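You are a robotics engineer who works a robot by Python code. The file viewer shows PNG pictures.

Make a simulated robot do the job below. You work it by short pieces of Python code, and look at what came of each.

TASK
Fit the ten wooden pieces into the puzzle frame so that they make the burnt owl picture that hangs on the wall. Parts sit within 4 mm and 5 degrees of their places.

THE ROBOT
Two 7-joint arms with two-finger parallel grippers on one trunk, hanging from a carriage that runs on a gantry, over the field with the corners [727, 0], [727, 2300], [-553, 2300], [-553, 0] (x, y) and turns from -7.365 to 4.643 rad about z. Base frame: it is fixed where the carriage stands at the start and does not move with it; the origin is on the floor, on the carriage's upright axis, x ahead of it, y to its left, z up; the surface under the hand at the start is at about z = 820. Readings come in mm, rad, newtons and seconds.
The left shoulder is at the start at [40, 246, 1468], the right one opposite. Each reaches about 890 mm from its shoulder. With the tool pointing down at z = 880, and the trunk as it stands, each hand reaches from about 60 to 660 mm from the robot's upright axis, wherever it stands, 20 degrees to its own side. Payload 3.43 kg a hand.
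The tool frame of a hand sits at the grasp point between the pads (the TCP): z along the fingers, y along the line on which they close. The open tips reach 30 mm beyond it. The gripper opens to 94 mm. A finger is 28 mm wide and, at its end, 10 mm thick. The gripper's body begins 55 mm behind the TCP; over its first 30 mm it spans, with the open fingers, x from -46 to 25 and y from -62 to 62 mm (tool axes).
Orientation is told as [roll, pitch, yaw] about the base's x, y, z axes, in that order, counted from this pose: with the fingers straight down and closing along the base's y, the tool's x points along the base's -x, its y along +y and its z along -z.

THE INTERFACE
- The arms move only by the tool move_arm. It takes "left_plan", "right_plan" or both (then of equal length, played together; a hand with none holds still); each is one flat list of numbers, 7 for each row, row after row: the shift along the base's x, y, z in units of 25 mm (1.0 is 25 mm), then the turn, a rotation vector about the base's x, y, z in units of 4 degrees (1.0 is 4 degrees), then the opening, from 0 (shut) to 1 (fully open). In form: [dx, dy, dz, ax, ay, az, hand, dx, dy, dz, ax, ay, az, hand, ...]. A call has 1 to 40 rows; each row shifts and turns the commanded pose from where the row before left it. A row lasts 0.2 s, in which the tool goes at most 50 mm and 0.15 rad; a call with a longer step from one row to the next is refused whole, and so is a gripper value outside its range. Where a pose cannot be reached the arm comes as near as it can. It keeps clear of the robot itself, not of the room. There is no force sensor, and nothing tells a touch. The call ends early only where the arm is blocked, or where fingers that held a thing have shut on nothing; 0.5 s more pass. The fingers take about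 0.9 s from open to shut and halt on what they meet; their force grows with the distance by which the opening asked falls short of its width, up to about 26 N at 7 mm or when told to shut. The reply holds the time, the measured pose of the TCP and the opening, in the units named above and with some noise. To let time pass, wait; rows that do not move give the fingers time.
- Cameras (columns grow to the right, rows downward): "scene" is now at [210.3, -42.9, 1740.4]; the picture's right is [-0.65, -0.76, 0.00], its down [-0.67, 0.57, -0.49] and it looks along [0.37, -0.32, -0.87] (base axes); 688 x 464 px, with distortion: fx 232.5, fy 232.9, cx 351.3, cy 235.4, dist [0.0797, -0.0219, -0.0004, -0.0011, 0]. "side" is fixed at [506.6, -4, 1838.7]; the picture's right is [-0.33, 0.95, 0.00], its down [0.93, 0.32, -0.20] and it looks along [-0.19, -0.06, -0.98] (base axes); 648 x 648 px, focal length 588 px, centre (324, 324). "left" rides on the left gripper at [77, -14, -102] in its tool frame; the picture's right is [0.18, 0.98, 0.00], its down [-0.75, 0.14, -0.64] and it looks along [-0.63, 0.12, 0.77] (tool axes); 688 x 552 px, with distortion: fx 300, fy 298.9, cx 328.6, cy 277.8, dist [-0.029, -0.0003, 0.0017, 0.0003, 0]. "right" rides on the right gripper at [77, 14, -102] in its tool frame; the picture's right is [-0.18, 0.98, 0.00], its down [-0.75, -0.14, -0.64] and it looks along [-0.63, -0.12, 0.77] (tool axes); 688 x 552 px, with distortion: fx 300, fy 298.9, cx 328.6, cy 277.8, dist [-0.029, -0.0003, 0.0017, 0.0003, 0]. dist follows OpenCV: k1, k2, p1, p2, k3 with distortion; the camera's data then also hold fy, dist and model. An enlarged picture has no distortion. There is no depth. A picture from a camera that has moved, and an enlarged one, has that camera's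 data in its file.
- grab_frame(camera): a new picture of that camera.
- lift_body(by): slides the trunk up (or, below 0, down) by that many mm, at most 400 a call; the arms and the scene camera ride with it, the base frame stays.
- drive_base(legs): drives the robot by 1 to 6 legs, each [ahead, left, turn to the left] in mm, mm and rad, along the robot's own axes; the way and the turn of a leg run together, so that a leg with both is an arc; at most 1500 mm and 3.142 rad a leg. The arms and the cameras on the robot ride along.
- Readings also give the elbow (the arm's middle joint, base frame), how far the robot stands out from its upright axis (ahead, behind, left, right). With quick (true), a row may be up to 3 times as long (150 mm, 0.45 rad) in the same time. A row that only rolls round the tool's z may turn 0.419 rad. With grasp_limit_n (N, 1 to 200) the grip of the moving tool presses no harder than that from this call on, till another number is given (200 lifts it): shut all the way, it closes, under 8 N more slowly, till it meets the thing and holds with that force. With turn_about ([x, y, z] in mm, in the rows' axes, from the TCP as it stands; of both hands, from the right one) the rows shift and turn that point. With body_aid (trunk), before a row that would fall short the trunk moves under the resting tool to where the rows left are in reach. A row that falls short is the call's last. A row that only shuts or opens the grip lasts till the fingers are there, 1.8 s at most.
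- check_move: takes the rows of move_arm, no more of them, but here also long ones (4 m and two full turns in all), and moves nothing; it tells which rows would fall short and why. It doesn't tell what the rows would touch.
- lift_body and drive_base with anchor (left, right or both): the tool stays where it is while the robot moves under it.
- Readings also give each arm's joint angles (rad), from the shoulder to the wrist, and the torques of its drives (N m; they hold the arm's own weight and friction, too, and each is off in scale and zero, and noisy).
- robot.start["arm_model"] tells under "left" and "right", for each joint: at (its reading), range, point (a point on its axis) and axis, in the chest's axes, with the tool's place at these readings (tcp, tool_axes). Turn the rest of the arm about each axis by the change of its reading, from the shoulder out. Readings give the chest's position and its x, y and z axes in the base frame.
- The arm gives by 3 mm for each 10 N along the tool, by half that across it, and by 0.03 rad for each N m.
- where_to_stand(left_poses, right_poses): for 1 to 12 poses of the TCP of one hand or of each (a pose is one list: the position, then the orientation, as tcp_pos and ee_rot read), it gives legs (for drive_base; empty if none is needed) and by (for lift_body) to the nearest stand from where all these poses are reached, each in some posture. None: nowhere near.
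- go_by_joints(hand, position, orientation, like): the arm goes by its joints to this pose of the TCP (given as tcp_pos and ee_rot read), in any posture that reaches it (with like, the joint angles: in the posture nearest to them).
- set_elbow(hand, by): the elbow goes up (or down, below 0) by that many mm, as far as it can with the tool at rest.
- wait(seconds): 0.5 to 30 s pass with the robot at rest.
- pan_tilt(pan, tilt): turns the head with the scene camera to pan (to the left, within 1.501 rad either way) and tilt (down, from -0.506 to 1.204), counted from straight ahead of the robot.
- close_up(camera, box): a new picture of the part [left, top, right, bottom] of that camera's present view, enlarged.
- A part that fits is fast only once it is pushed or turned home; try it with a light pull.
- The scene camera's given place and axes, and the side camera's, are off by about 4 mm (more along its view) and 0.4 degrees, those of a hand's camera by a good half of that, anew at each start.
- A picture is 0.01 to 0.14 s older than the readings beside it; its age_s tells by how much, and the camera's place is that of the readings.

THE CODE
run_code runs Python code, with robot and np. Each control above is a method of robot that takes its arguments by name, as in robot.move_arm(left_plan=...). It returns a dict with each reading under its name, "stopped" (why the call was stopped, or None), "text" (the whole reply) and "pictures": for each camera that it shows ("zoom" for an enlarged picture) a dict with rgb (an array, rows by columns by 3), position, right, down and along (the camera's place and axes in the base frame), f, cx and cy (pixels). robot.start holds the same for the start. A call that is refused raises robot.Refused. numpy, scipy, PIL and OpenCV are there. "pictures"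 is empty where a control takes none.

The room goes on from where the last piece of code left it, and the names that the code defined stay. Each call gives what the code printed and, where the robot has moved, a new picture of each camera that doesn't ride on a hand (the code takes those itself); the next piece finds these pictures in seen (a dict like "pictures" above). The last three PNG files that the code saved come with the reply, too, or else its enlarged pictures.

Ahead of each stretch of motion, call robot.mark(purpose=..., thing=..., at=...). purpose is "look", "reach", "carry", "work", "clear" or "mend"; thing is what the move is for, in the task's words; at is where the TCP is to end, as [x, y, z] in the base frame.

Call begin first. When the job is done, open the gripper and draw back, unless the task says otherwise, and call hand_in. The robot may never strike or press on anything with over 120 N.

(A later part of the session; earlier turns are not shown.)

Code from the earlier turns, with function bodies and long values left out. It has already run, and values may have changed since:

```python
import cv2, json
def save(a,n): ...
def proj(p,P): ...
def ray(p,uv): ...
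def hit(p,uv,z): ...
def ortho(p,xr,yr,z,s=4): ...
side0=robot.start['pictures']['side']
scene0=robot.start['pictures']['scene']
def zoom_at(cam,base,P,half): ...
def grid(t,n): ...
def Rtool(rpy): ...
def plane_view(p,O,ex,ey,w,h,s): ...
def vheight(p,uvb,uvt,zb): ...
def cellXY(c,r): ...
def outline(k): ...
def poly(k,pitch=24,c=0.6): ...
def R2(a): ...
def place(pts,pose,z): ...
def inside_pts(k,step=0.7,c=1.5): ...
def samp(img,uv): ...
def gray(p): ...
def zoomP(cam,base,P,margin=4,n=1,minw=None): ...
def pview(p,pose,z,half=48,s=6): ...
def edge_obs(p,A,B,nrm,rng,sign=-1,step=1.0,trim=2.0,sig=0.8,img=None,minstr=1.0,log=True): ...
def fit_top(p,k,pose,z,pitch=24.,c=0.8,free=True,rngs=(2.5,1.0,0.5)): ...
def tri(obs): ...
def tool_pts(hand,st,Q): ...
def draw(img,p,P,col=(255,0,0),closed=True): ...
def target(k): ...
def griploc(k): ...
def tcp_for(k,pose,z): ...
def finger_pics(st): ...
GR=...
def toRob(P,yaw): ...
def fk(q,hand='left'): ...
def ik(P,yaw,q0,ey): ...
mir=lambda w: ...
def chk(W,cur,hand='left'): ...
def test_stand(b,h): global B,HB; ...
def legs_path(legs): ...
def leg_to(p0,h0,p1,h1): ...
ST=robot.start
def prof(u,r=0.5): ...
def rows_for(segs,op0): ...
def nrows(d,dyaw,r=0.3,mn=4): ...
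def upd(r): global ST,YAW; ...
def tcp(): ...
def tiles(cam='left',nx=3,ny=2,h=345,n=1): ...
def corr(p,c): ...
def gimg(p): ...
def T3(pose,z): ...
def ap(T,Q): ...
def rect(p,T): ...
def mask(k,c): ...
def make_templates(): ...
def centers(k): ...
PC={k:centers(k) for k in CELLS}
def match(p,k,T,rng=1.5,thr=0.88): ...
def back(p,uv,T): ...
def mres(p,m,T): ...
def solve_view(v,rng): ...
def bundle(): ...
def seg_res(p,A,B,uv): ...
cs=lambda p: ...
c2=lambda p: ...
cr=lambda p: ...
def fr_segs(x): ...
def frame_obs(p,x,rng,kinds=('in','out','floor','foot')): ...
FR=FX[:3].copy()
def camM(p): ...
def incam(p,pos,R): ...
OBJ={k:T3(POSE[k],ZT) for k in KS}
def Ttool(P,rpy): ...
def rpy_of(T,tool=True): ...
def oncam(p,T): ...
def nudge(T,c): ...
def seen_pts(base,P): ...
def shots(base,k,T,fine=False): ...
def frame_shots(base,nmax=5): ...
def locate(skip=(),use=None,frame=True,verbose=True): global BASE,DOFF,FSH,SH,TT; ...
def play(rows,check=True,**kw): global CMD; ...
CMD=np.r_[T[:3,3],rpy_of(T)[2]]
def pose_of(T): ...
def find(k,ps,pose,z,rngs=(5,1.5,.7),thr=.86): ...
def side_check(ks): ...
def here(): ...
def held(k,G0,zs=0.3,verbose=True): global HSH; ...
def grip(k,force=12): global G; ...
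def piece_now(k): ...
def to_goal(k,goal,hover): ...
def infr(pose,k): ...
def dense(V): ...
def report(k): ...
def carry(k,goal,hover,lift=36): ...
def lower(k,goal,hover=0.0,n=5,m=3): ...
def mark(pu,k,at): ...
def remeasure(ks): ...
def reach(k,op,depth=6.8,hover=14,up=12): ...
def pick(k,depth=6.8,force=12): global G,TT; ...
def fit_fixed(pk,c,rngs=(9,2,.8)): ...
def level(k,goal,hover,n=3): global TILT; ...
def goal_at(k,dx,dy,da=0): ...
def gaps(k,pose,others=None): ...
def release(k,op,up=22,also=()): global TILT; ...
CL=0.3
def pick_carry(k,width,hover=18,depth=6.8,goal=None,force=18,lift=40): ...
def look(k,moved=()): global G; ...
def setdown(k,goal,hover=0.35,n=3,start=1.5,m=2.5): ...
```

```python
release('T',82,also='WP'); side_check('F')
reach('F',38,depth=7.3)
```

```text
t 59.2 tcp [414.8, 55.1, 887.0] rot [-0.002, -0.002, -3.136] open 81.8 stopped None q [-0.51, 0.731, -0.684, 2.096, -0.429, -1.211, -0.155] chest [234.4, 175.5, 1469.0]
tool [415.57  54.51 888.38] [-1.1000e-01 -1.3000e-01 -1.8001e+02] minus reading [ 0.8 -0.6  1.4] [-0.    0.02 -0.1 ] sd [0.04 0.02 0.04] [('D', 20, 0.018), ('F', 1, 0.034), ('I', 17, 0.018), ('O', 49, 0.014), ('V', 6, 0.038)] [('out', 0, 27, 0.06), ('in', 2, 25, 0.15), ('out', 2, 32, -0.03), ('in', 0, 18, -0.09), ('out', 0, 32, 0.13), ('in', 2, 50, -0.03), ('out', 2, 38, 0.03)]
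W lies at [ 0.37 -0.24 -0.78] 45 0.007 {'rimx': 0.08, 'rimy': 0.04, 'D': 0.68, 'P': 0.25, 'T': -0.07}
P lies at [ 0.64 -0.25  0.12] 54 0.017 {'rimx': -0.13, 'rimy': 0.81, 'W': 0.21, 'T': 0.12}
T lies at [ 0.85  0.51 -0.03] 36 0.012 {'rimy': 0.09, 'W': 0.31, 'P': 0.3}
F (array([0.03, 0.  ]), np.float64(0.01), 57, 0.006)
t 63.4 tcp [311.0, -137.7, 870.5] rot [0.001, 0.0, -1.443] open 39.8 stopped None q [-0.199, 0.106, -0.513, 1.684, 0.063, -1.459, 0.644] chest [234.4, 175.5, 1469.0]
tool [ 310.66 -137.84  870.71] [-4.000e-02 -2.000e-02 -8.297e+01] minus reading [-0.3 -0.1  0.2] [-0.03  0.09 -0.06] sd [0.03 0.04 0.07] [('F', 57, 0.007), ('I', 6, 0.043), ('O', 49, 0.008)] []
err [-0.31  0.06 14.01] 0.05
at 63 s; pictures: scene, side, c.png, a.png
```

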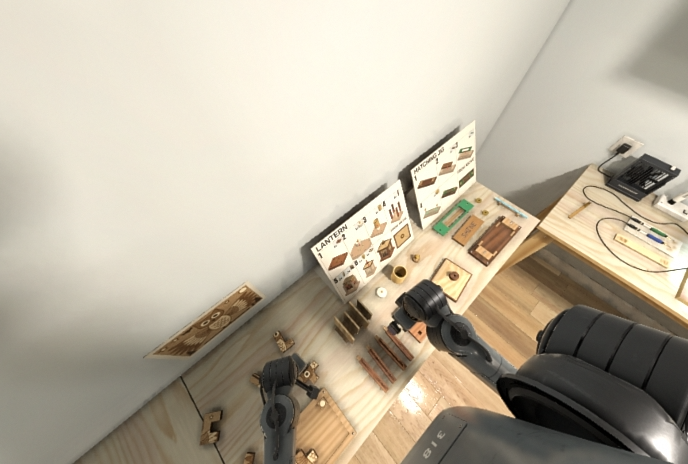

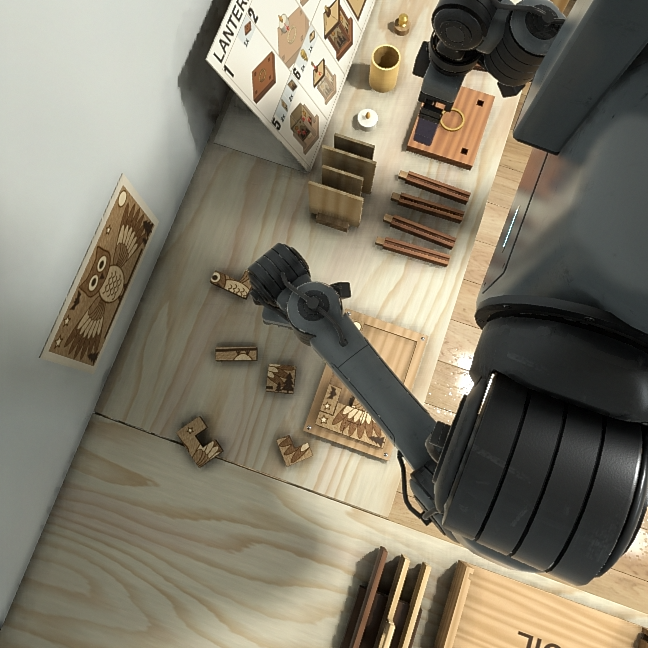

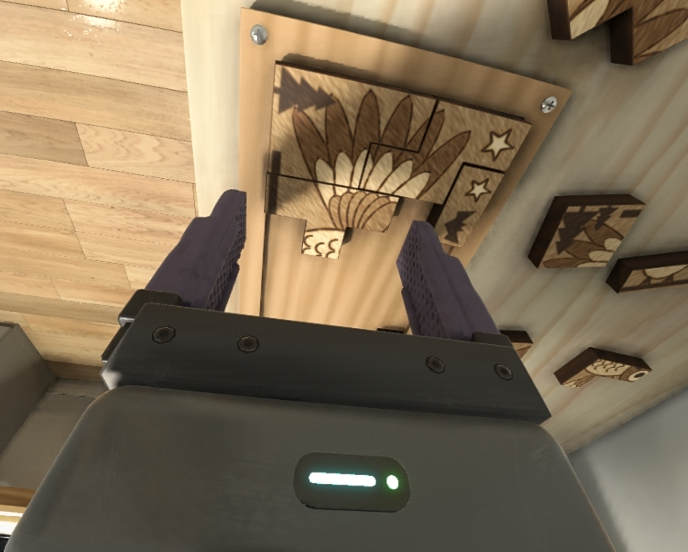

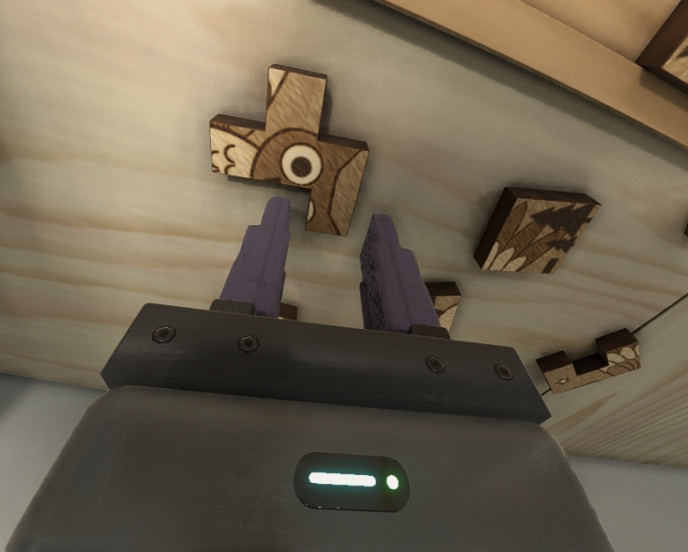

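```python
def side_update(ks,nmin=12):
    for o in ks:
        z=OBJ[o][2,3]; p0=pose_of(OBJ[o]); p=zoomP('side',cs(side0),place(poly(o),p0,z),n=2); gimg(p)
        x,n,e=find(o,[cs(p)],p0,z)
        if x is not None and n>=min(nmin,.8*len(PC[o])): OBJ[o]=T3(x,z); print(o,'(side) lies at',infr(x,o),n,e)
        else: print(o,'hidden from the side camera')
side_update('DWPT')
pick_carry('F',23.4,hover=20,depth=7.3,goal=goal_at('F',-4,0),force=24,lift=44)
```

```text
D (side) lies at [-0.19 -0.64 -0.05] 21 0.003
W (side) lies at [ 0.37 -0.22 -0.78] 45 0.004
P (side) lies at [ 0.62 -0.18  0.13] 45 0.005
T hidden from the side camera
t 65.1 tcp [311.4, -137.2, 855.6] rot [0.002, 0.002, -1.443] open 22.7 stopped None q [-0.194, 0.099, -0.508, 1.637, 0.061, -1.421, 0.639] chest [234.4, 175.5, 1469.0]
held F [ 29.41 -19.36  22.44] rot [ 1.7000e-01 -1.2000e-01 -1.7968e+02] moved [ 0.12 -0.18 -0.26] [ 0.21  0.09 -0.32] n 54 res 0.008
plan [ 51.93614027 119.73231637  27.73688716  -1.70178466]
t 69.9 tcp [363.7, -18.4, 883.3] rot [-0.001, -0.001, 3.141] open 22.6 stopped None q [-0.417, 0.405, -0.504, 1.963, -0.632, -1.363, -0.269] chest [234.4, 175.5, 1469.0]
tool [364.51 -19.09 884.15] [-1.2000e-01 -9.0000e-02 -1.8035e+02] minus reading [ 0.8 -0.7  0.8] [ 0.06  0.04 -0.09] sd [0.01 0.01 0.01] [('W', 8, 0.04), ('L', 45, 0.009), ('D', 15, 0.031), ('P', 1, 0.24), ('I', 22, 0.007), ('O', 49, 0.008), ('T', 38, 0.018), ('M', 3, 0.053)] [('in', 0, 18, -0.04), ('in', 2, 33, 0.09), ('in', 3, 33, 0.01), ('out', 0, 9, -0.09), ('out', 2, 8, 0.03), ('out', 3, 51, -0.04), ('in', 2, 38, 0.09), ('out', 2, 36, -0.04), ('out', 0, 33, 0.09), ('in', 2, 33, 0.06), ('in', 3, 19, 0.01), ('out', 2, 26, -0.0), ('out', 3, 26, -0.04), ('in', 0, 18, -0.02), ('out', 0, 13, 0.09), ('out', 3, 13, -0.02)]
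held F [ 29.43 -19.34  22.43] rot [ 1.4000e-01 -7.0000e-02 -1.7971e+02] moved [ 0.02  0.02 -0.01] [-0.04 -0.04  0.03] n 50 res 0.01
F off its place [-2.48 -0.81  0.14] above floor 19.57 19.89 tilt [0.25 0.02] gaps {'rimy': -0.29, 'D': 0.45, 'W': 3.28, 'T': 1.82} tool-cmd [ 1.3  -0.85 -0.28] 0.22
at 70 s; pictures: scene, side, a.png, b.png
```

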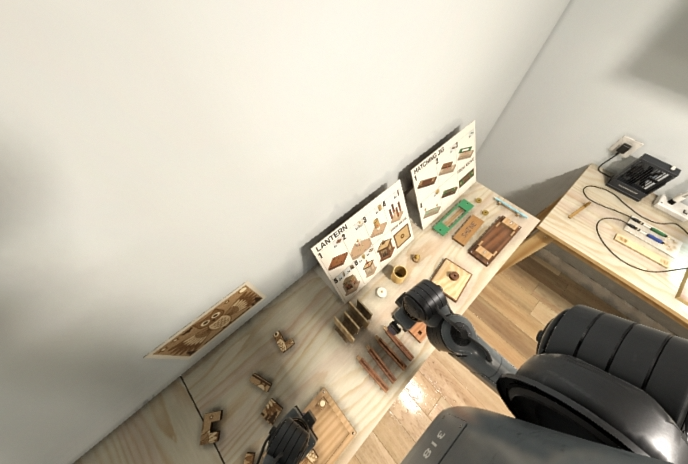

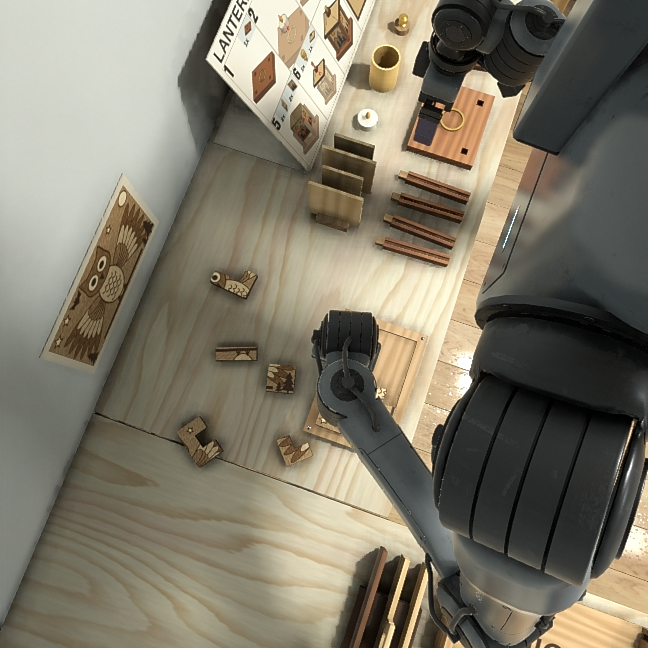

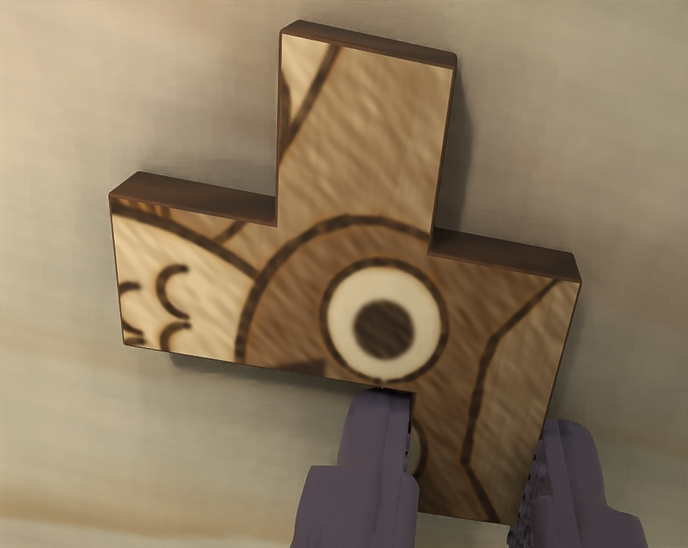

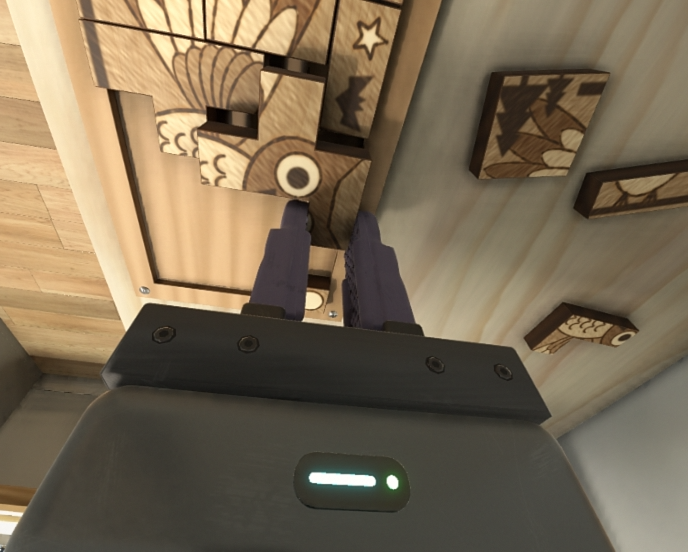

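```python
lower('F',goal_at('F',-2.5,.1),15.6,3,3); look('F')
```

```text
shift [-0.06  0.98 -4.11] -0.14
t 70.8 tcp [362.8, -18.5, 880.0] rot [0.001, -0.001, 3.141] open 22.6 stopped None q [-0.405, 0.417, -0.525, 1.951, -0.616, -1.351, -0.264] chest [234.4, 175.5, 1469.0]
tool [363.86 -18.33 880.05] [-7.0000e-02 -8.0000e-02 -1.8035e+02] minus reading [1.1 0.2 0.1] [ 0.13  0.02 -0.08] sd [0.02 0.02 0.02] [('W', 7, 0.045), ('L', 45, 0.015), ('D', 11, 0.024), ('I', 19, 0.023), ('O', 49, 0.009), ('T', 40, 0.019), ('M', 3, 0.06)] [('in', 0, 19, -0.05), ('in', 2, 32, 0.03), ('in', 3, 33, -0.03), ('out', 2, 7, -0.04), ('out', 3, 74, 0.42), ('in', 2, 46, 0.07), ('out', 2, 35, -0.05), ('out', 0, 29, 0.09), ('in', 2, 10, 0.07), ('out', 2, 27, -0.08), ('in', 0, 19, -0.05), ('out', 0, 11, 0.03), ('out', 3, 25, -0.09)]
held F [ 29.43 -19.33  22.43] rot [ 1.2000e-01 -5.0000e-02 -1.7971e+02] moved [ 0.  0. -0.] [-0.01 -0.02  0.  ] n 49 res 0.01
F off its place [-3.14 -0.08  0.14] above floor 15.5 15.75 tilt [0.2  0.03] gaps {'rimy': 0.43, 'D': 1.17, 'W': 3.93, 'T': 1.09} tool-cmd [ 0.7  -1.07 -0.27] 0.36
at 71 s; pictures: scene, side, b.png
```

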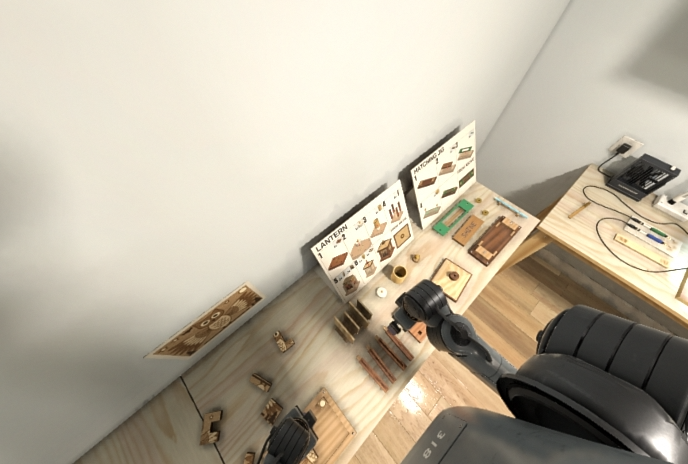

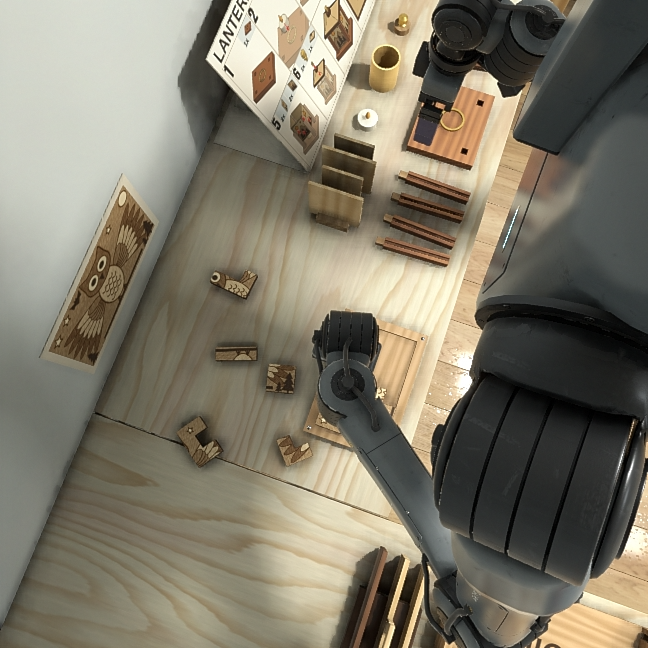

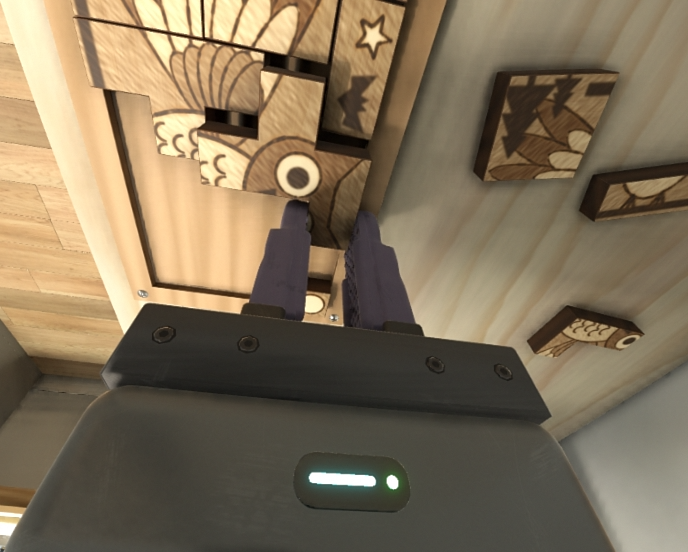

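```python
d=to_goal('F',goal_at('F',-3.1,.7,.1),2.4)
play(rows_for([([0,0,d[2],0,0],0,5,.4),([d[0],d[1],0,d[3],0],0.5,2.5)],0)); look('F','T')
```

```text
t 72.0 tcp [363.3, -18.5, 865.5] rot [0.0, -0.003, 3.132] open 22.6 stopped None q [-0.37, 0.449, -0.581, 1.909, -0.574, -1.309, -0.258] chest [234.4, 175.5, 1469.0]
tool [364.58 -17.67 866.65] [-8.0000e-02 -6.0000e-02 -1.8082e+02] minus reading [1.3 0.8 1.1] [ 0.08 -0.12 -0.04] sd [0.02 0.02 0.02] [('W', 10, 0.031), ('L', 40, 0.008), ('D', 20, 0.028), ('P', 1, 0.38), ('I', 12, 0.017), ('O', 49, 0.013), ('M', 2, 0.044)] [('in', 0, 22, -0.05), ('in', 3, 41, -0.22), ('out', 0, 13, 0.01), ('in', 2, 52, 0.11), ('in', 3, 15, -0.35), ('out', 2, 29, -0.01), ('out', 0, 14, 0.16), ('in', 2, 11, 0.14), ('out', 2, 28, -0.01), ('out', 0, 12, -0.06)]
held F [ 29.43 -19.33  22.45] rot [ 1.3000e-01 -2.0000e-02 -1.7972e+02] moved [-0.    0.    0.02] [ 0.01 -0.03  0.  ] n 48 res 0.008
T lies at [0.77 0.61 0.03] 45 0.011 {'rimy': -0.01, 'W': 0.36, 'P': 0.39}
F off its place [-2.25  0.34 -0.33] above floor 2.08 2.36 tilt [0.22 0.03] gaps {'rimy': 0.87, 'D': 1.37, 'W': 3.1, 'T': 0.8} tool-cmd [ 1.4  -1.22 -0.46] -0.07
at 72 s; pictures: scene, side, b.png
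```

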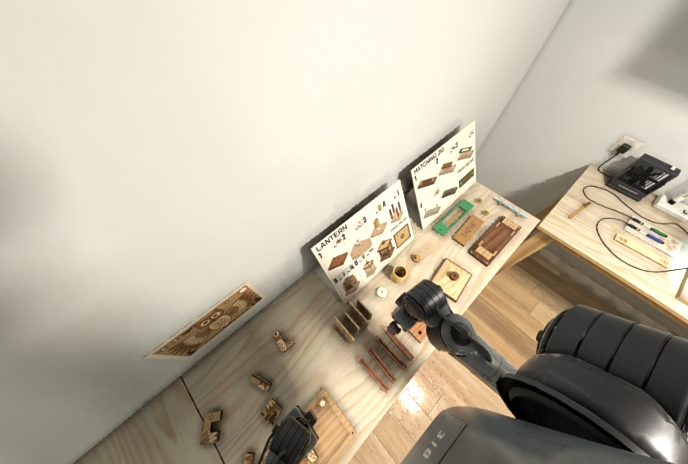

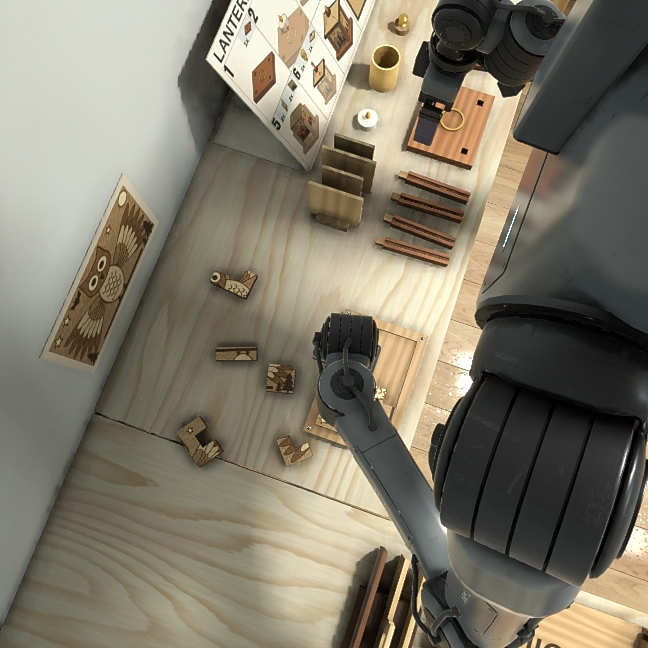

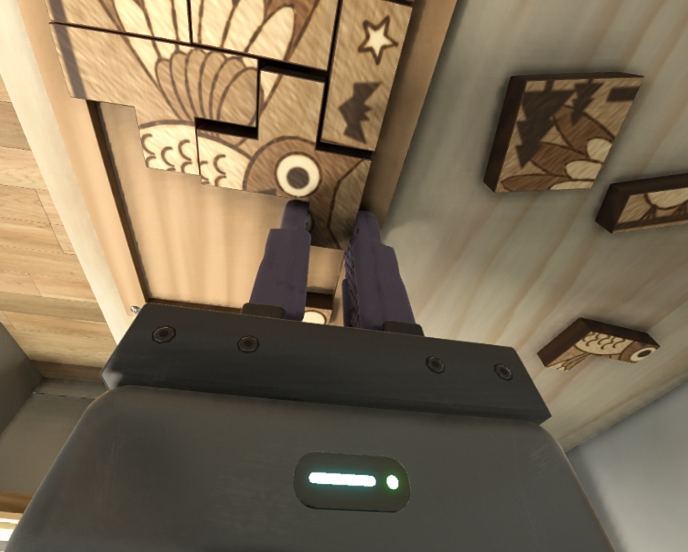

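```python
setdown('F',goal_at('F',.95,-.2,-.2),0.55,2,0,3); look('F','DT')
```

```text
shift [ 3.24 -0.62 -1.65] 0.13
t 72.9 tcp [367.1, -17.0, 863.3] rot [-0.001, -0.003, 3.134] open 22.6 stopped None q [-0.372, 0.454, -0.578, 1.904, -0.574, -1.3, -0.258] chest [234.5, 175.5, 1469.0]
T (side) lies at [0.77 0.64 0.06] 11 0.009
tool [367.77 -17.66 864.41] [-1.100e-01 -1.000e-02 -1.808e+02] minus reading [ 0.7 -0.7  1.1] [ 0.05 -0.16 -0.14] sd [0.01 0.02 0.02] [('W', 13, 0.023), ('L', 45, 0.013), ('P', 5, 0.028), ('I', 13, 0.021), ('O', 49, 0.008), ('T', 45, 0.012)] [('in', 0, 31, -0.06), ('out', 0, 14, 0.08), ('in', 2, 55, 0.09), ('out', 2, 34, -0.02), ('out', 0, 12, -0.08), ('in', 2, 8, 0.14), ('out', 2, 25, -0.03)]
held F [ 29.43 -19.33  22.45] rot [ 1.4000e-01 -3.0000e-02 -1.7972e+02] moved [0. 0. 0.] [0.   0.   0.01] n 48 res 0.009
D lies at [ 0.38 -0.68 -0.2 ] 21 0.008 {'rimy': -0.16, 'W': 0.14}
F off its place [ 0.96  0.39 -0.33] above floor -0.15 0.17 tilt [ 0.25 -0.02] gaps {'rimy': 0.92, 'D': 0.11, 'W': -0.1, 'T': 0.19} tool-cmd [ 1.34 -0.59 -1.05] -0.19
at 73 s; pictures: scene, side, b.png
```

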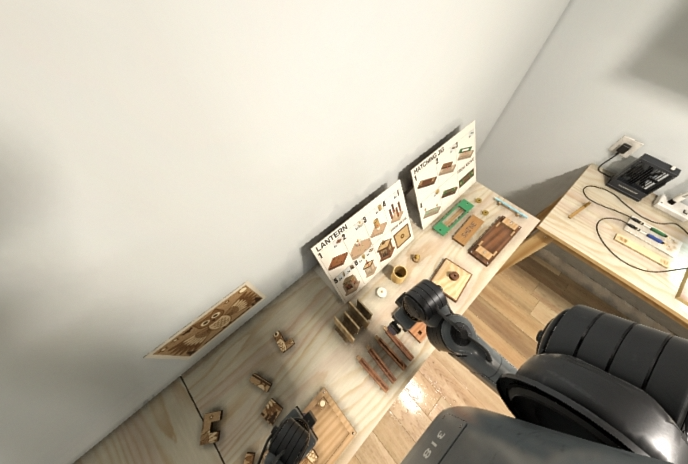

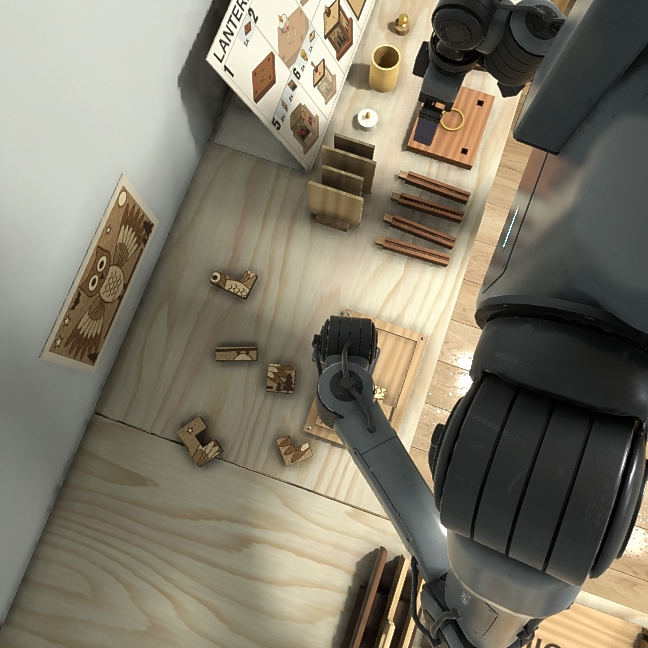

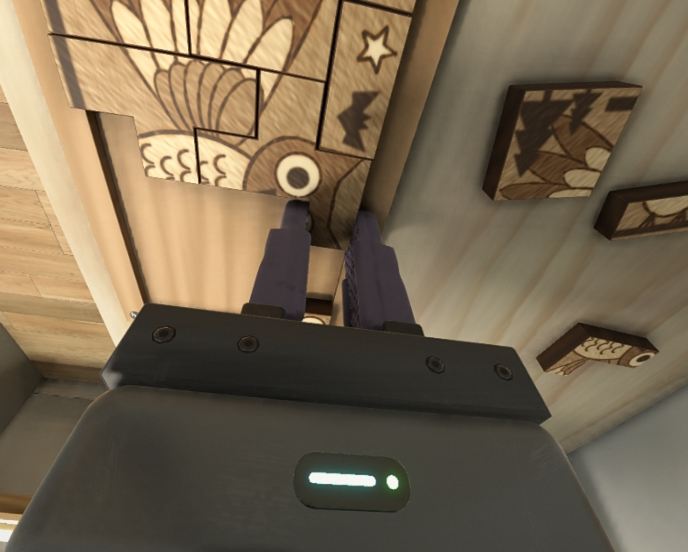

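```python
play(rows_for([([0,-0.85,0.3,np.radians(.15),0],0,2)],0)); look('F','DT')
def dry(k,grip=None,frm=None):
    old=GR[k]
    if grip: GR[k]=grip
    g,ya=tcp_for(k,pose_of(OBJ[k]),857); t,yb=tcp_for(k,target(k),865); GR[k]=old
    print(k,grip,np.degrees([ya,yb]).round(),chk([(CMD[:3]+[0,0,30],CMD[3]),(g+[0,0,35],ya),(g,ya),(g+[0,0,40],ya),(t+[0,0,32],yb),(t,yb)],(CMD[:3],CMD[3])))
dry('V'); dry('V',((5.8,1),-180))
```

```text
t 73.4 tcp [365.7, -18.6, 864.1] rot [-0.001, -0.003, 3.142] open 22.6 stopped None q [-0.374, 0.449, -0.572, 1.906, -0.576, -1.304, -0.255] chest [234.3, 175.5, 1469.0]
tool [367.11 -18.67 865.37] [-8.0000e-02 -6.0000e-02 -1.8031e+02] minus reading [ 1.4 -0.1  1.3] [ 0.02 -0.11 -0.1 ] sd [0.02 0.02 0.02] [('W', 11, 0.048), ('L', 44, 0.011), ('P', 3, 0.071), ('I', 13, 0.026), ('O', 49, 0.01)] [('in', 0, 25, -0.05), ('out', 0, 13, 0.09), ('in', 2, 54, 0.09), ('out', 2, 49, -0.03), ('out', 0, 11, -0.07), ('in', 2, 7, 0.13), ('out', 2, 24, -0.03)]
held F [ 29.44 -19.33  22.45] rot [ 1.3000e-01 -1.0000e-02 -1.7973e+02] moved [ 0. -0.  0.] [-0.01 -0.02  0.  ] n 48 res 0.009
D lies at [ 0.39 -0.69 -0.23] 21 0.01 {'rimy': -0.18, 'W': 0.14}
T lies at [0.78 0.59 0.02] 45 0.013 {'rimy': 0.0, 'W': 0.36, 'P': 0.38}
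F off its place [ 0.1  -0.39  0.17] above floor 0.79 1.07 tilt [0.21 0.06] gaps {'rimy': 0.11, 'D': 0.75, 'W': 0.69, 'T': 1.35} tool-cmd [ 0.68 -0.74 -0.39] 0.16
V None [ 42. -90.] every row is in reach
V ((5.8, 1), -180) [ -48. -180.] every row is in reach
at 73 s; pictures: scene, side, b.png
```

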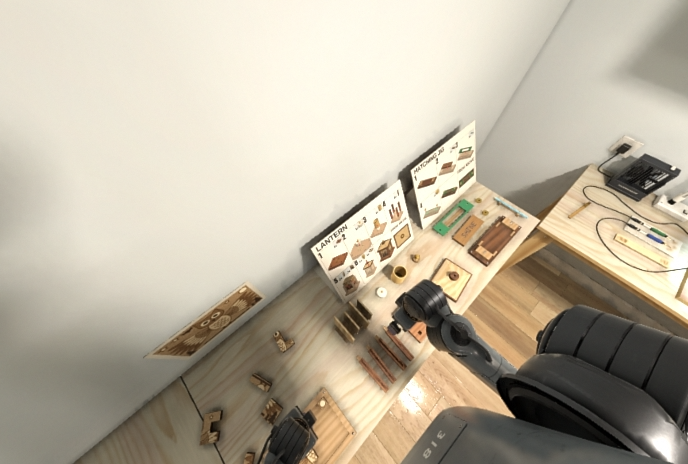

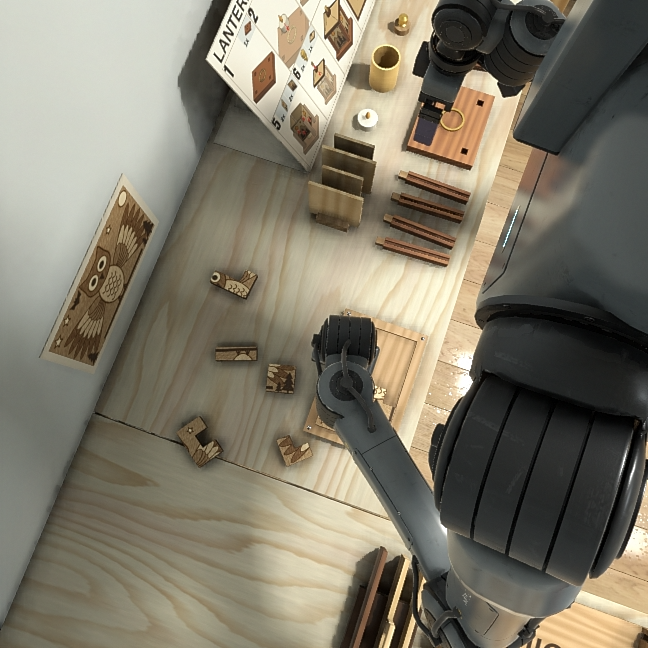

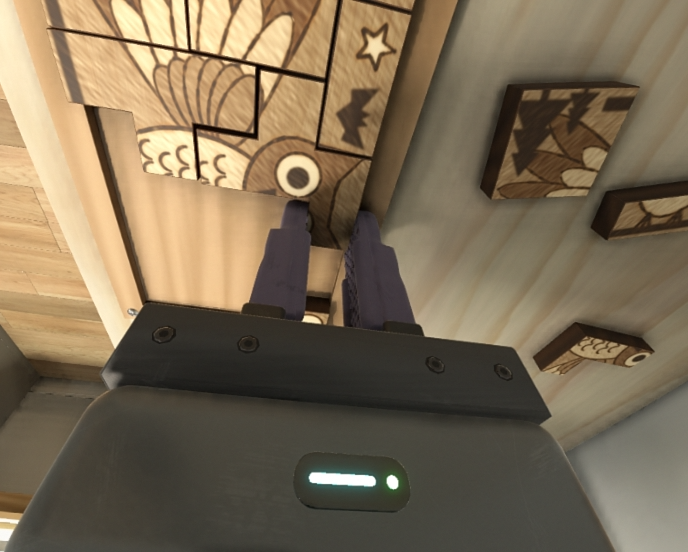

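```python
play(rows_for([([0.55,-0.05,-0.3,0,0],0,1)],0)); look('F','DT')
def finger_rects(g,ya,op):
    return [np.array([[a,s*b] for a,b in((-14,op/2),(14,op/2),(14,op/2+10),(-14,op/2+10))])@R2(ya).T+g[:2] for s in(-1,1)]
def room(k,op):
    g,ya=tcp_for(k,pose_of(OBJ[k]),857); things={o:ap(OBJ[o],poly(o,24,CL))[:,:2] for o in OBJ}; things['frame']=ap(T3(FR,0),[[-112.2,-76],[112.2,-76],[112.2,76],[-112.2,76]])[:,:2]
    for F_ in finger_rects(g,ya,op):
        r={o:round(min(-cv2.pointPolygonTest(Y.astype(np.float32),(float(x),float(y)),True) for x,y in dense(F_)),1) for o,Y in things.items()}
        print(k,{o:v for o,v in r.items() if v<25})
GR['V']=((6.5,1.19),-270); GR['U']=((5.6,1),-180); room('V',55); dry('V'); dry('U'); room('U',86); room('O',62); room('I',38); room('L',38)
```

```text
t 73.9 tcp [367.0, -19.6, 864.2] rot [-0.003, -0.003, 3.14] open 22.6 stopped None q [-0.375, 0.449, -0.569, 1.906, -0.579, -1.304, -0.257] chest [234.4, 175.6, 1469.0]
T (side) lies at [0.77 0.64 0.07] 12 0.011
tool [367.79 -18.9  865.29] [-1.0000e-01 -4.0000e-02 -1.8032e+02] minus reading [0.8 0.7 1.1] [-0.07 -0.13 -0.  ] sd [0.01 0.02 0.02] [('W', 12, 0.03), ('L', 45, 0.01), ('P', 4, 0.031), ('I', 14, 0.034), ('O', 49, 0.009), ('T', 45, 0.014)] [('in', 0, 26, -0.06), ('out', 0, 15, 0.07), ('in', 2, 54, 0.1), ('out', 2, 45, -0.02), ('out', 0, 11, -0.08), ('in', 2, 8, 0.15), ('out', 2, 24, -0.03)]
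held F [ 29.43 -19.33  22.45] rot [ 1.4000e-01 -1.0000e-02 -1.7973e+02] moved [-0.  0.  0.] [0.01 0.01 0.  ] n 48 res 0.009
D lies at [ 0.48 -0.65 -0.16] 21 0.008 {'rimy': -0.12, 'W': 0.03}
F off its place [ 0.81 -0.61  0.15] above floor 0.71 1.02 tilt [0.24 0.03] gaps {'rimy': -0.1, 'D': 0.16, 'W': -0.01, 'T': 0.66} tool-cmd [ 0.82 -0.93 -0.17] 0.14
V {'W': 18.2, 'V': 3.8, 'frame': 1.6}
V {'V': 3.8}
V None [-138. -270.] every row is in reach
U None [-215. -180.] every row is in reach
U {'U': 7.3}
U {'U': 7.3}
O {'O': 7.3, 'frame': 22.0}
O {'I': 14.4, 'O': 7.3}
I {'I': 7.3}
I {'I': 7.3}
L {'L': 5.5}
L {'L': 7.3}
at 74 s; pictures: scene, side, b.png
```

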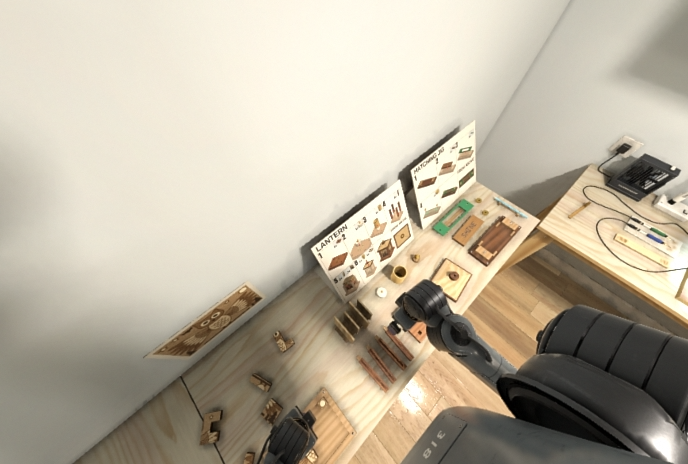

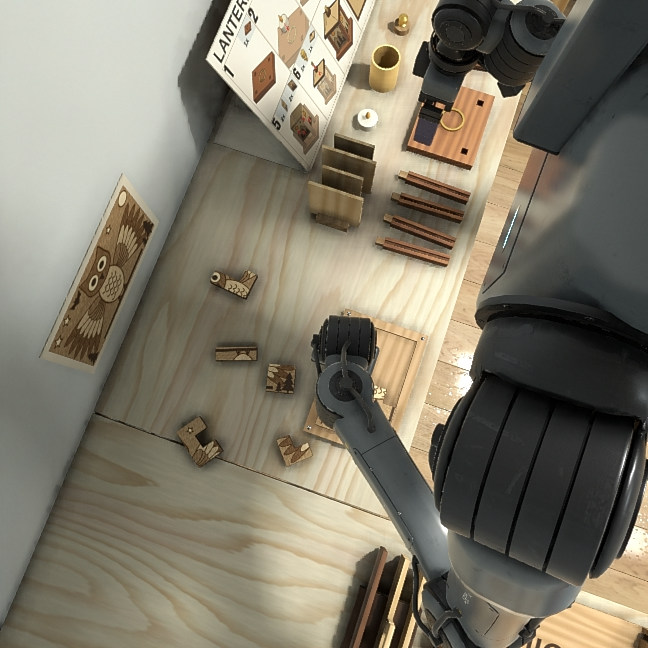

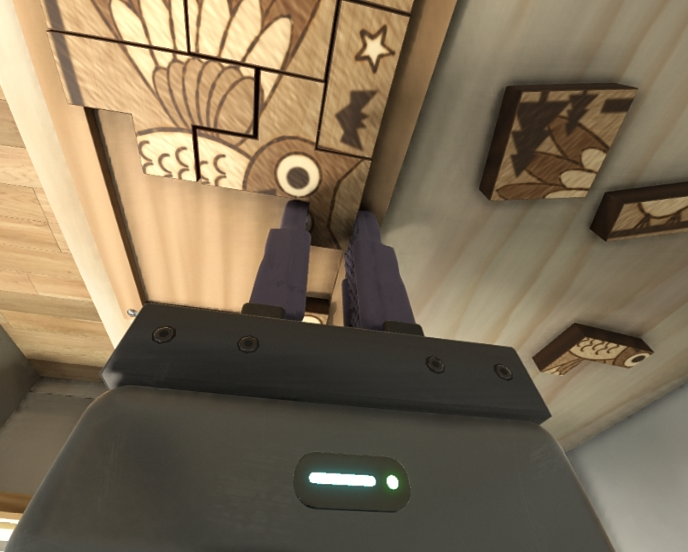

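```python
GR['V']=((7,2.22),-270); room('V',36); dry('V')
release('F',36,also='DT'); side_check('V')
reach('V',36,depth=7.2)
```

```text
V {'V': 3.6, 'frame': 7.7}
V {'V': 6.3}
V None [-138. -270.] every row is in reach
t 75.8 tcp [366.7, -17.9, 887.0] rot [-0.003, -0.003, 3.142] open 36.3 stopped None q [-0.429, 0.398, -0.482, 1.976, -0.651, -1.368, -0.269] chest [234.4, 175.5, 1469.0]
tool [366.97 -18.98 887.24] [-1.000e-01 -9.000e-02 -1.803e+02] minus reading [ 0.3 -1.1  0.2] [-0.07 -0.08 -0.09] sd [0.02 0.02 0.02] [('W', 13, 0.055), ('L', 45, 0.007), ('P', 4, 0.072), ('I', 23, 0.012), ('O', 49, 0.01), ('M', 8, 0.04)] [('in', 0, 26, -0.06), ('in', 2, 38, 0.05), ('in', 3, 29, 0.03), ('out', 0, 24, -0.02), ('out', 2, 14, -0.03), ('out', 3, 49, -0.05), ('out', 0, 22, -0.06), ('in', 2, 33, 0.09), ('out', 2, 36, -0.04), ('in', 0, 26, -0.02), ('out', 0, 38, 0.01), ('out', 3, 21, -0.02), ('in', 2, 38, 0.05), ('in', 3, 18, 0.06), ('out', 2, 32, -0.01), ('out', 3, 25, -0.02)]
D lies at [ 0.49 -0.67 -0.19] 21 0.004 {'rimy': -0.15, 'W': 0.03, 'F': 0.16}
T lies at [0.74 0.57 0.03] 45 0.013 {'rimy': 0.02, 'W': 0.39, 'P': 0.43, 'F': 0.6}
F lies at [ 0.94 -0.75 -0.11] 50 0.011 {'rimy': -0.17, 'D': 0.17, 'W': -0.12, 'T': 0.33}
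V (array([-0.  , -0.01]), np.float64(0.02), 33, 0.005)
t 78.1 tcp [524.6, -70.1, 870.7] rot [0.003, -0.004, -2.407] open 36.3 stopped None q [-0.515, 0.051, 0.264, 1.881, -0.757, -1.319, -0.248] chest [234.4, 175.5, 1468.9]
tool [524.15 -70.61 870.57] [   0.15   -0.15 -138.28] minus reading [-0.4 -0.5 -0.1] [ 0.07 -0.04 -0.14] sd [0.02 0.02 0.02] [('W', 45, 0.02), ('D', 21, 0.014), ('F', 52, 0.009), ('P', 22, 0.017), ('T', 9, 0.018), ('U', 45, 0.008), ('V', 32, 0.011)] []
err [ 0.87 -0.02 13.77] -0.13
at 78 s; pictures: scene, side, c.png, a.png
```

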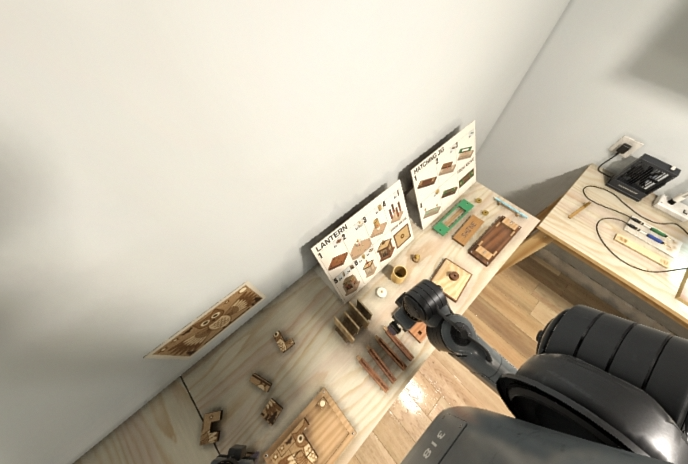

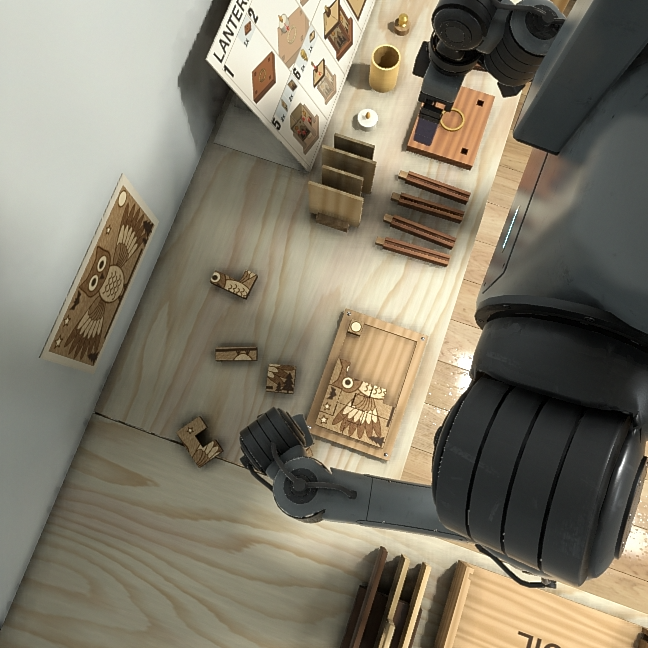

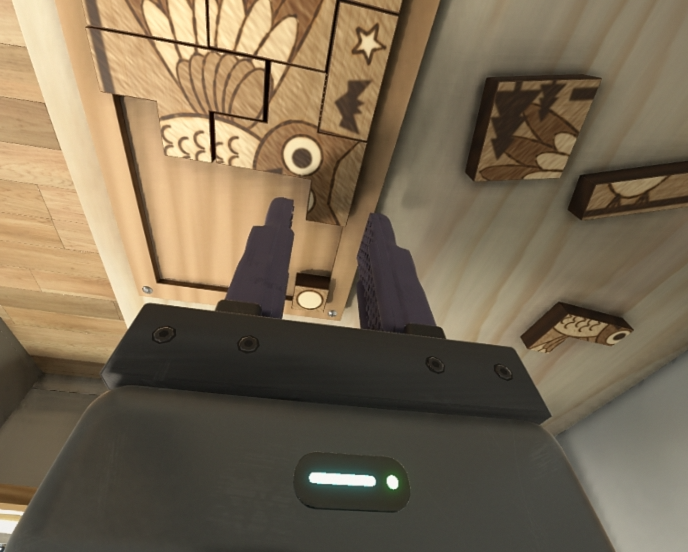

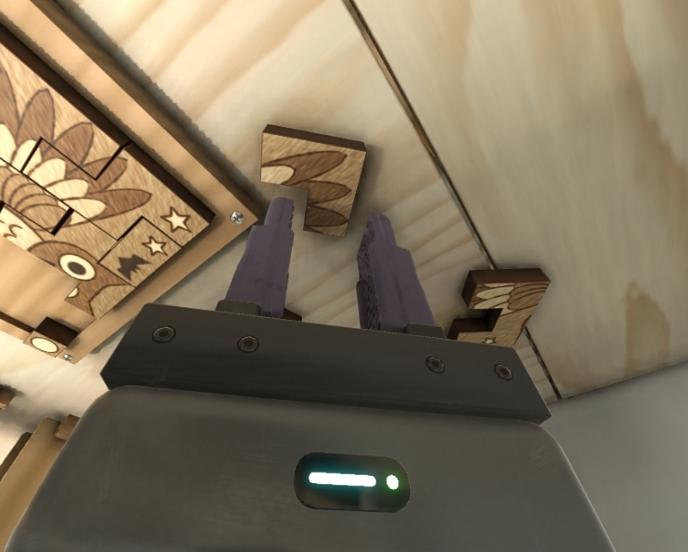

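```python
side_update('DWPTF')
pick_carry('V',23.4,hover=4.5,depth=7.0,goal=goal_at('V',3.5,4.5),force=22,lift=42)
```

```text
D (side) lies at [ 0.51 -0.63 -0.19] 21 0.003
W (side) lies at [ 0.44 -0.21 -0.67] 45 0.003
P (side) lies at [ 0.62 -0.18  0.14] 61 0.004
T (side) lies at [0.78 0.63 0.03] 45 0.005
F (side) lies at [ 0.95 -0.72 -0.1 ] 57 0.007
t 80.3 tcp [523.3, -70.4, 856.8] rot [0.003, -0.004, -2.4] open 22.7 stopped None q [-0.513, 0.096, 0.213, 1.838, -0.696, -1.278, -0.237] chest [234.4, 175.5, 1468.9]
held V [22.23 -7.84 22.97] rot [ -0.27  -0.21 -90.51] moved [0.89 0.21 0.05] [0.06 0.11 0.51] n 28 res 0.009
plan [-219.13380707  111.32410258   12.55326704   -2.29589032]
t 86.2 tcp [303.5, 40.3, 869.2] rot [0.002, -0.004, 1.584] open 22.7 stopped None q [0.017, 0.524, -1.164, 1.869, -0.883, -1.285, -0.995] chest [234.4, 175.5, 1468.9]
tool [302.94  40.18 869.19] [ 1.0000e-02 -2.0000e-01 -2.6943e+02] minus reading [-0.6 -0.1 -0. ] [-0.03 -0.1   0.04] sd [0.02 0.03 0.03] [('W', 6, 0.009), ('D', 8, 0.011), ('F', 57, 0.012), ('P', 30, 0.007), ('T', 45, 0.008), ('M', 8, 0.016)] [('in', 2, 19, 0.06), ('in', 3, 40, 0.03), ('out', 2, 23, -0.03), ('out', 3, 28, -0.04), ('in', 2, 26, 0.06), ('out', 2, 67, -0.05), ('in', 3, 7, 0.12), ('out', 0, 14, -0.04), ('out', 3, 23, -0.05), ('in', 2, 37, 0.09), ('out', 2, 37, -0.03)]
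held V [22.21 -7.89 22.99] rot [ -0.55  -0.17 -90.41] moved [-0.03 -0.04  0.02] [-0.05  0.28 -0.1 ] n 24 res 0.009
V off its place [2.52 3.98 0.37] above floor 3.9 4.31 tilt [-0.35 -0.15] gaps {'rimx': 2.94, 'M': 4.55} tool-cmd [-0.34 -0.58 -0.59] 0.13
at 86 s; pictures: scene, side, a.png, b.png
```

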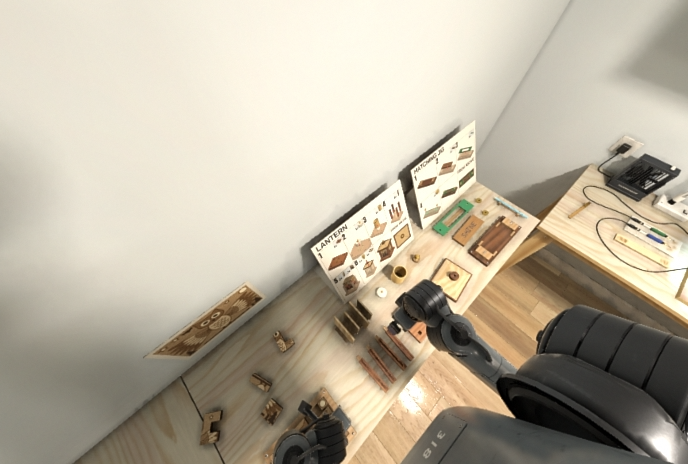

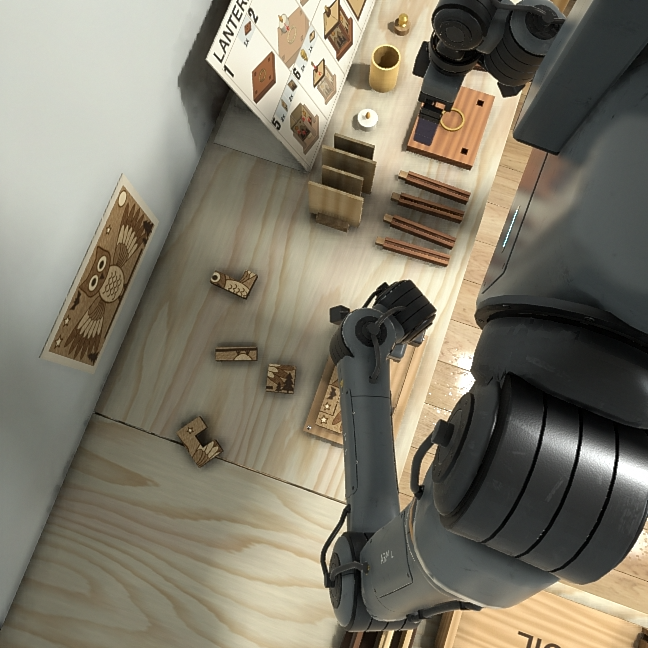

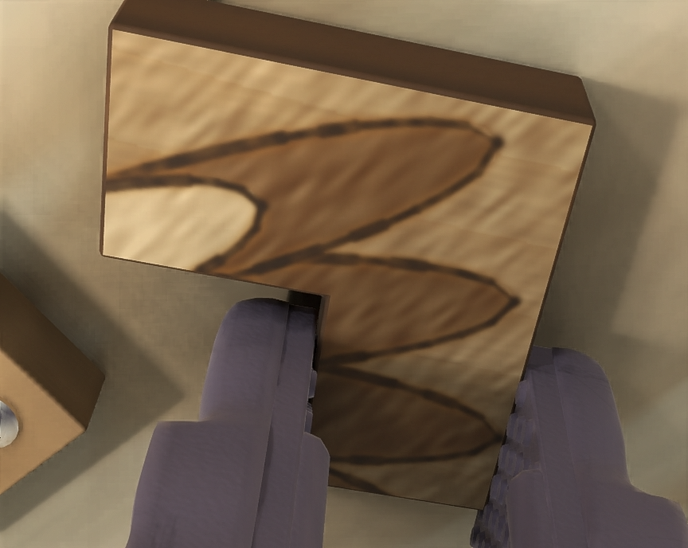

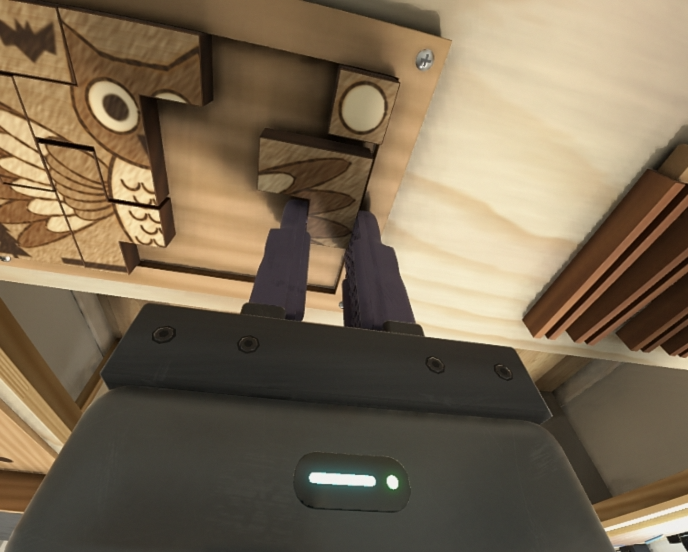

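```python
setdown('V',goal_at('V',-.3,1.0,.25),0.4,3,0,3); look('V')
```

```text
shift [-2.78 -2.95 -3.72] -0.12
t 87.1 tcp [300.5, 36.6, 866.5] rot [0.002, -0.004, 1.584] open 22.7 stopped None q [0.03, 0.517, -1.173, 1.85, -0.873, -1.274, -1.002] chest [234.4, 175.5, 1468.9]
tool [300.87  36.88 865.43] [ 5.0000e-02 -2.0000e-01 -2.6948e+02] minus reading [ 0.4  0.3 -1.1] [-0.03 -0.07 -0.01] sd [0.02 0.03 0.03] [('W', 4, 0.013), ('D', 5, 0.012), ('F', 57, 0.014), ('P', 27, 0.01), ('T', 45, 0.008), ('M', 8, 0.021)] [('in', 2, 19, 0.07), ('in', 3, 20, 0.03), ('out', 2, 22, -0.02), ('out', 3, 24, -0.04), ('in', 2, 30, 0.06), ('out', 2, 68, -0.05), ('out', 0, 10, -0.07), ('out', 3, 23, -0.0), ('in', 2, 35, 0.09), ('out', 2, 34, -0.05)]
held V [22.21 -7.88 22.99] rot [ -0.58  -0.12 -90.38] moved [0.   0.01 0.  ] [-0.04  0.03 -0.02] n 24 res 0.008
V off its place [0.39 0.65 0.34] above floor 0.15 0.52 tilt [-0.39 -0.07] gaps {'rimx': 0.82, 'M': 1.23} tool-cmd [ 0.37 -0.93 -0.63] 0.2
at 87 s; pictures: scene, side, b.png
```

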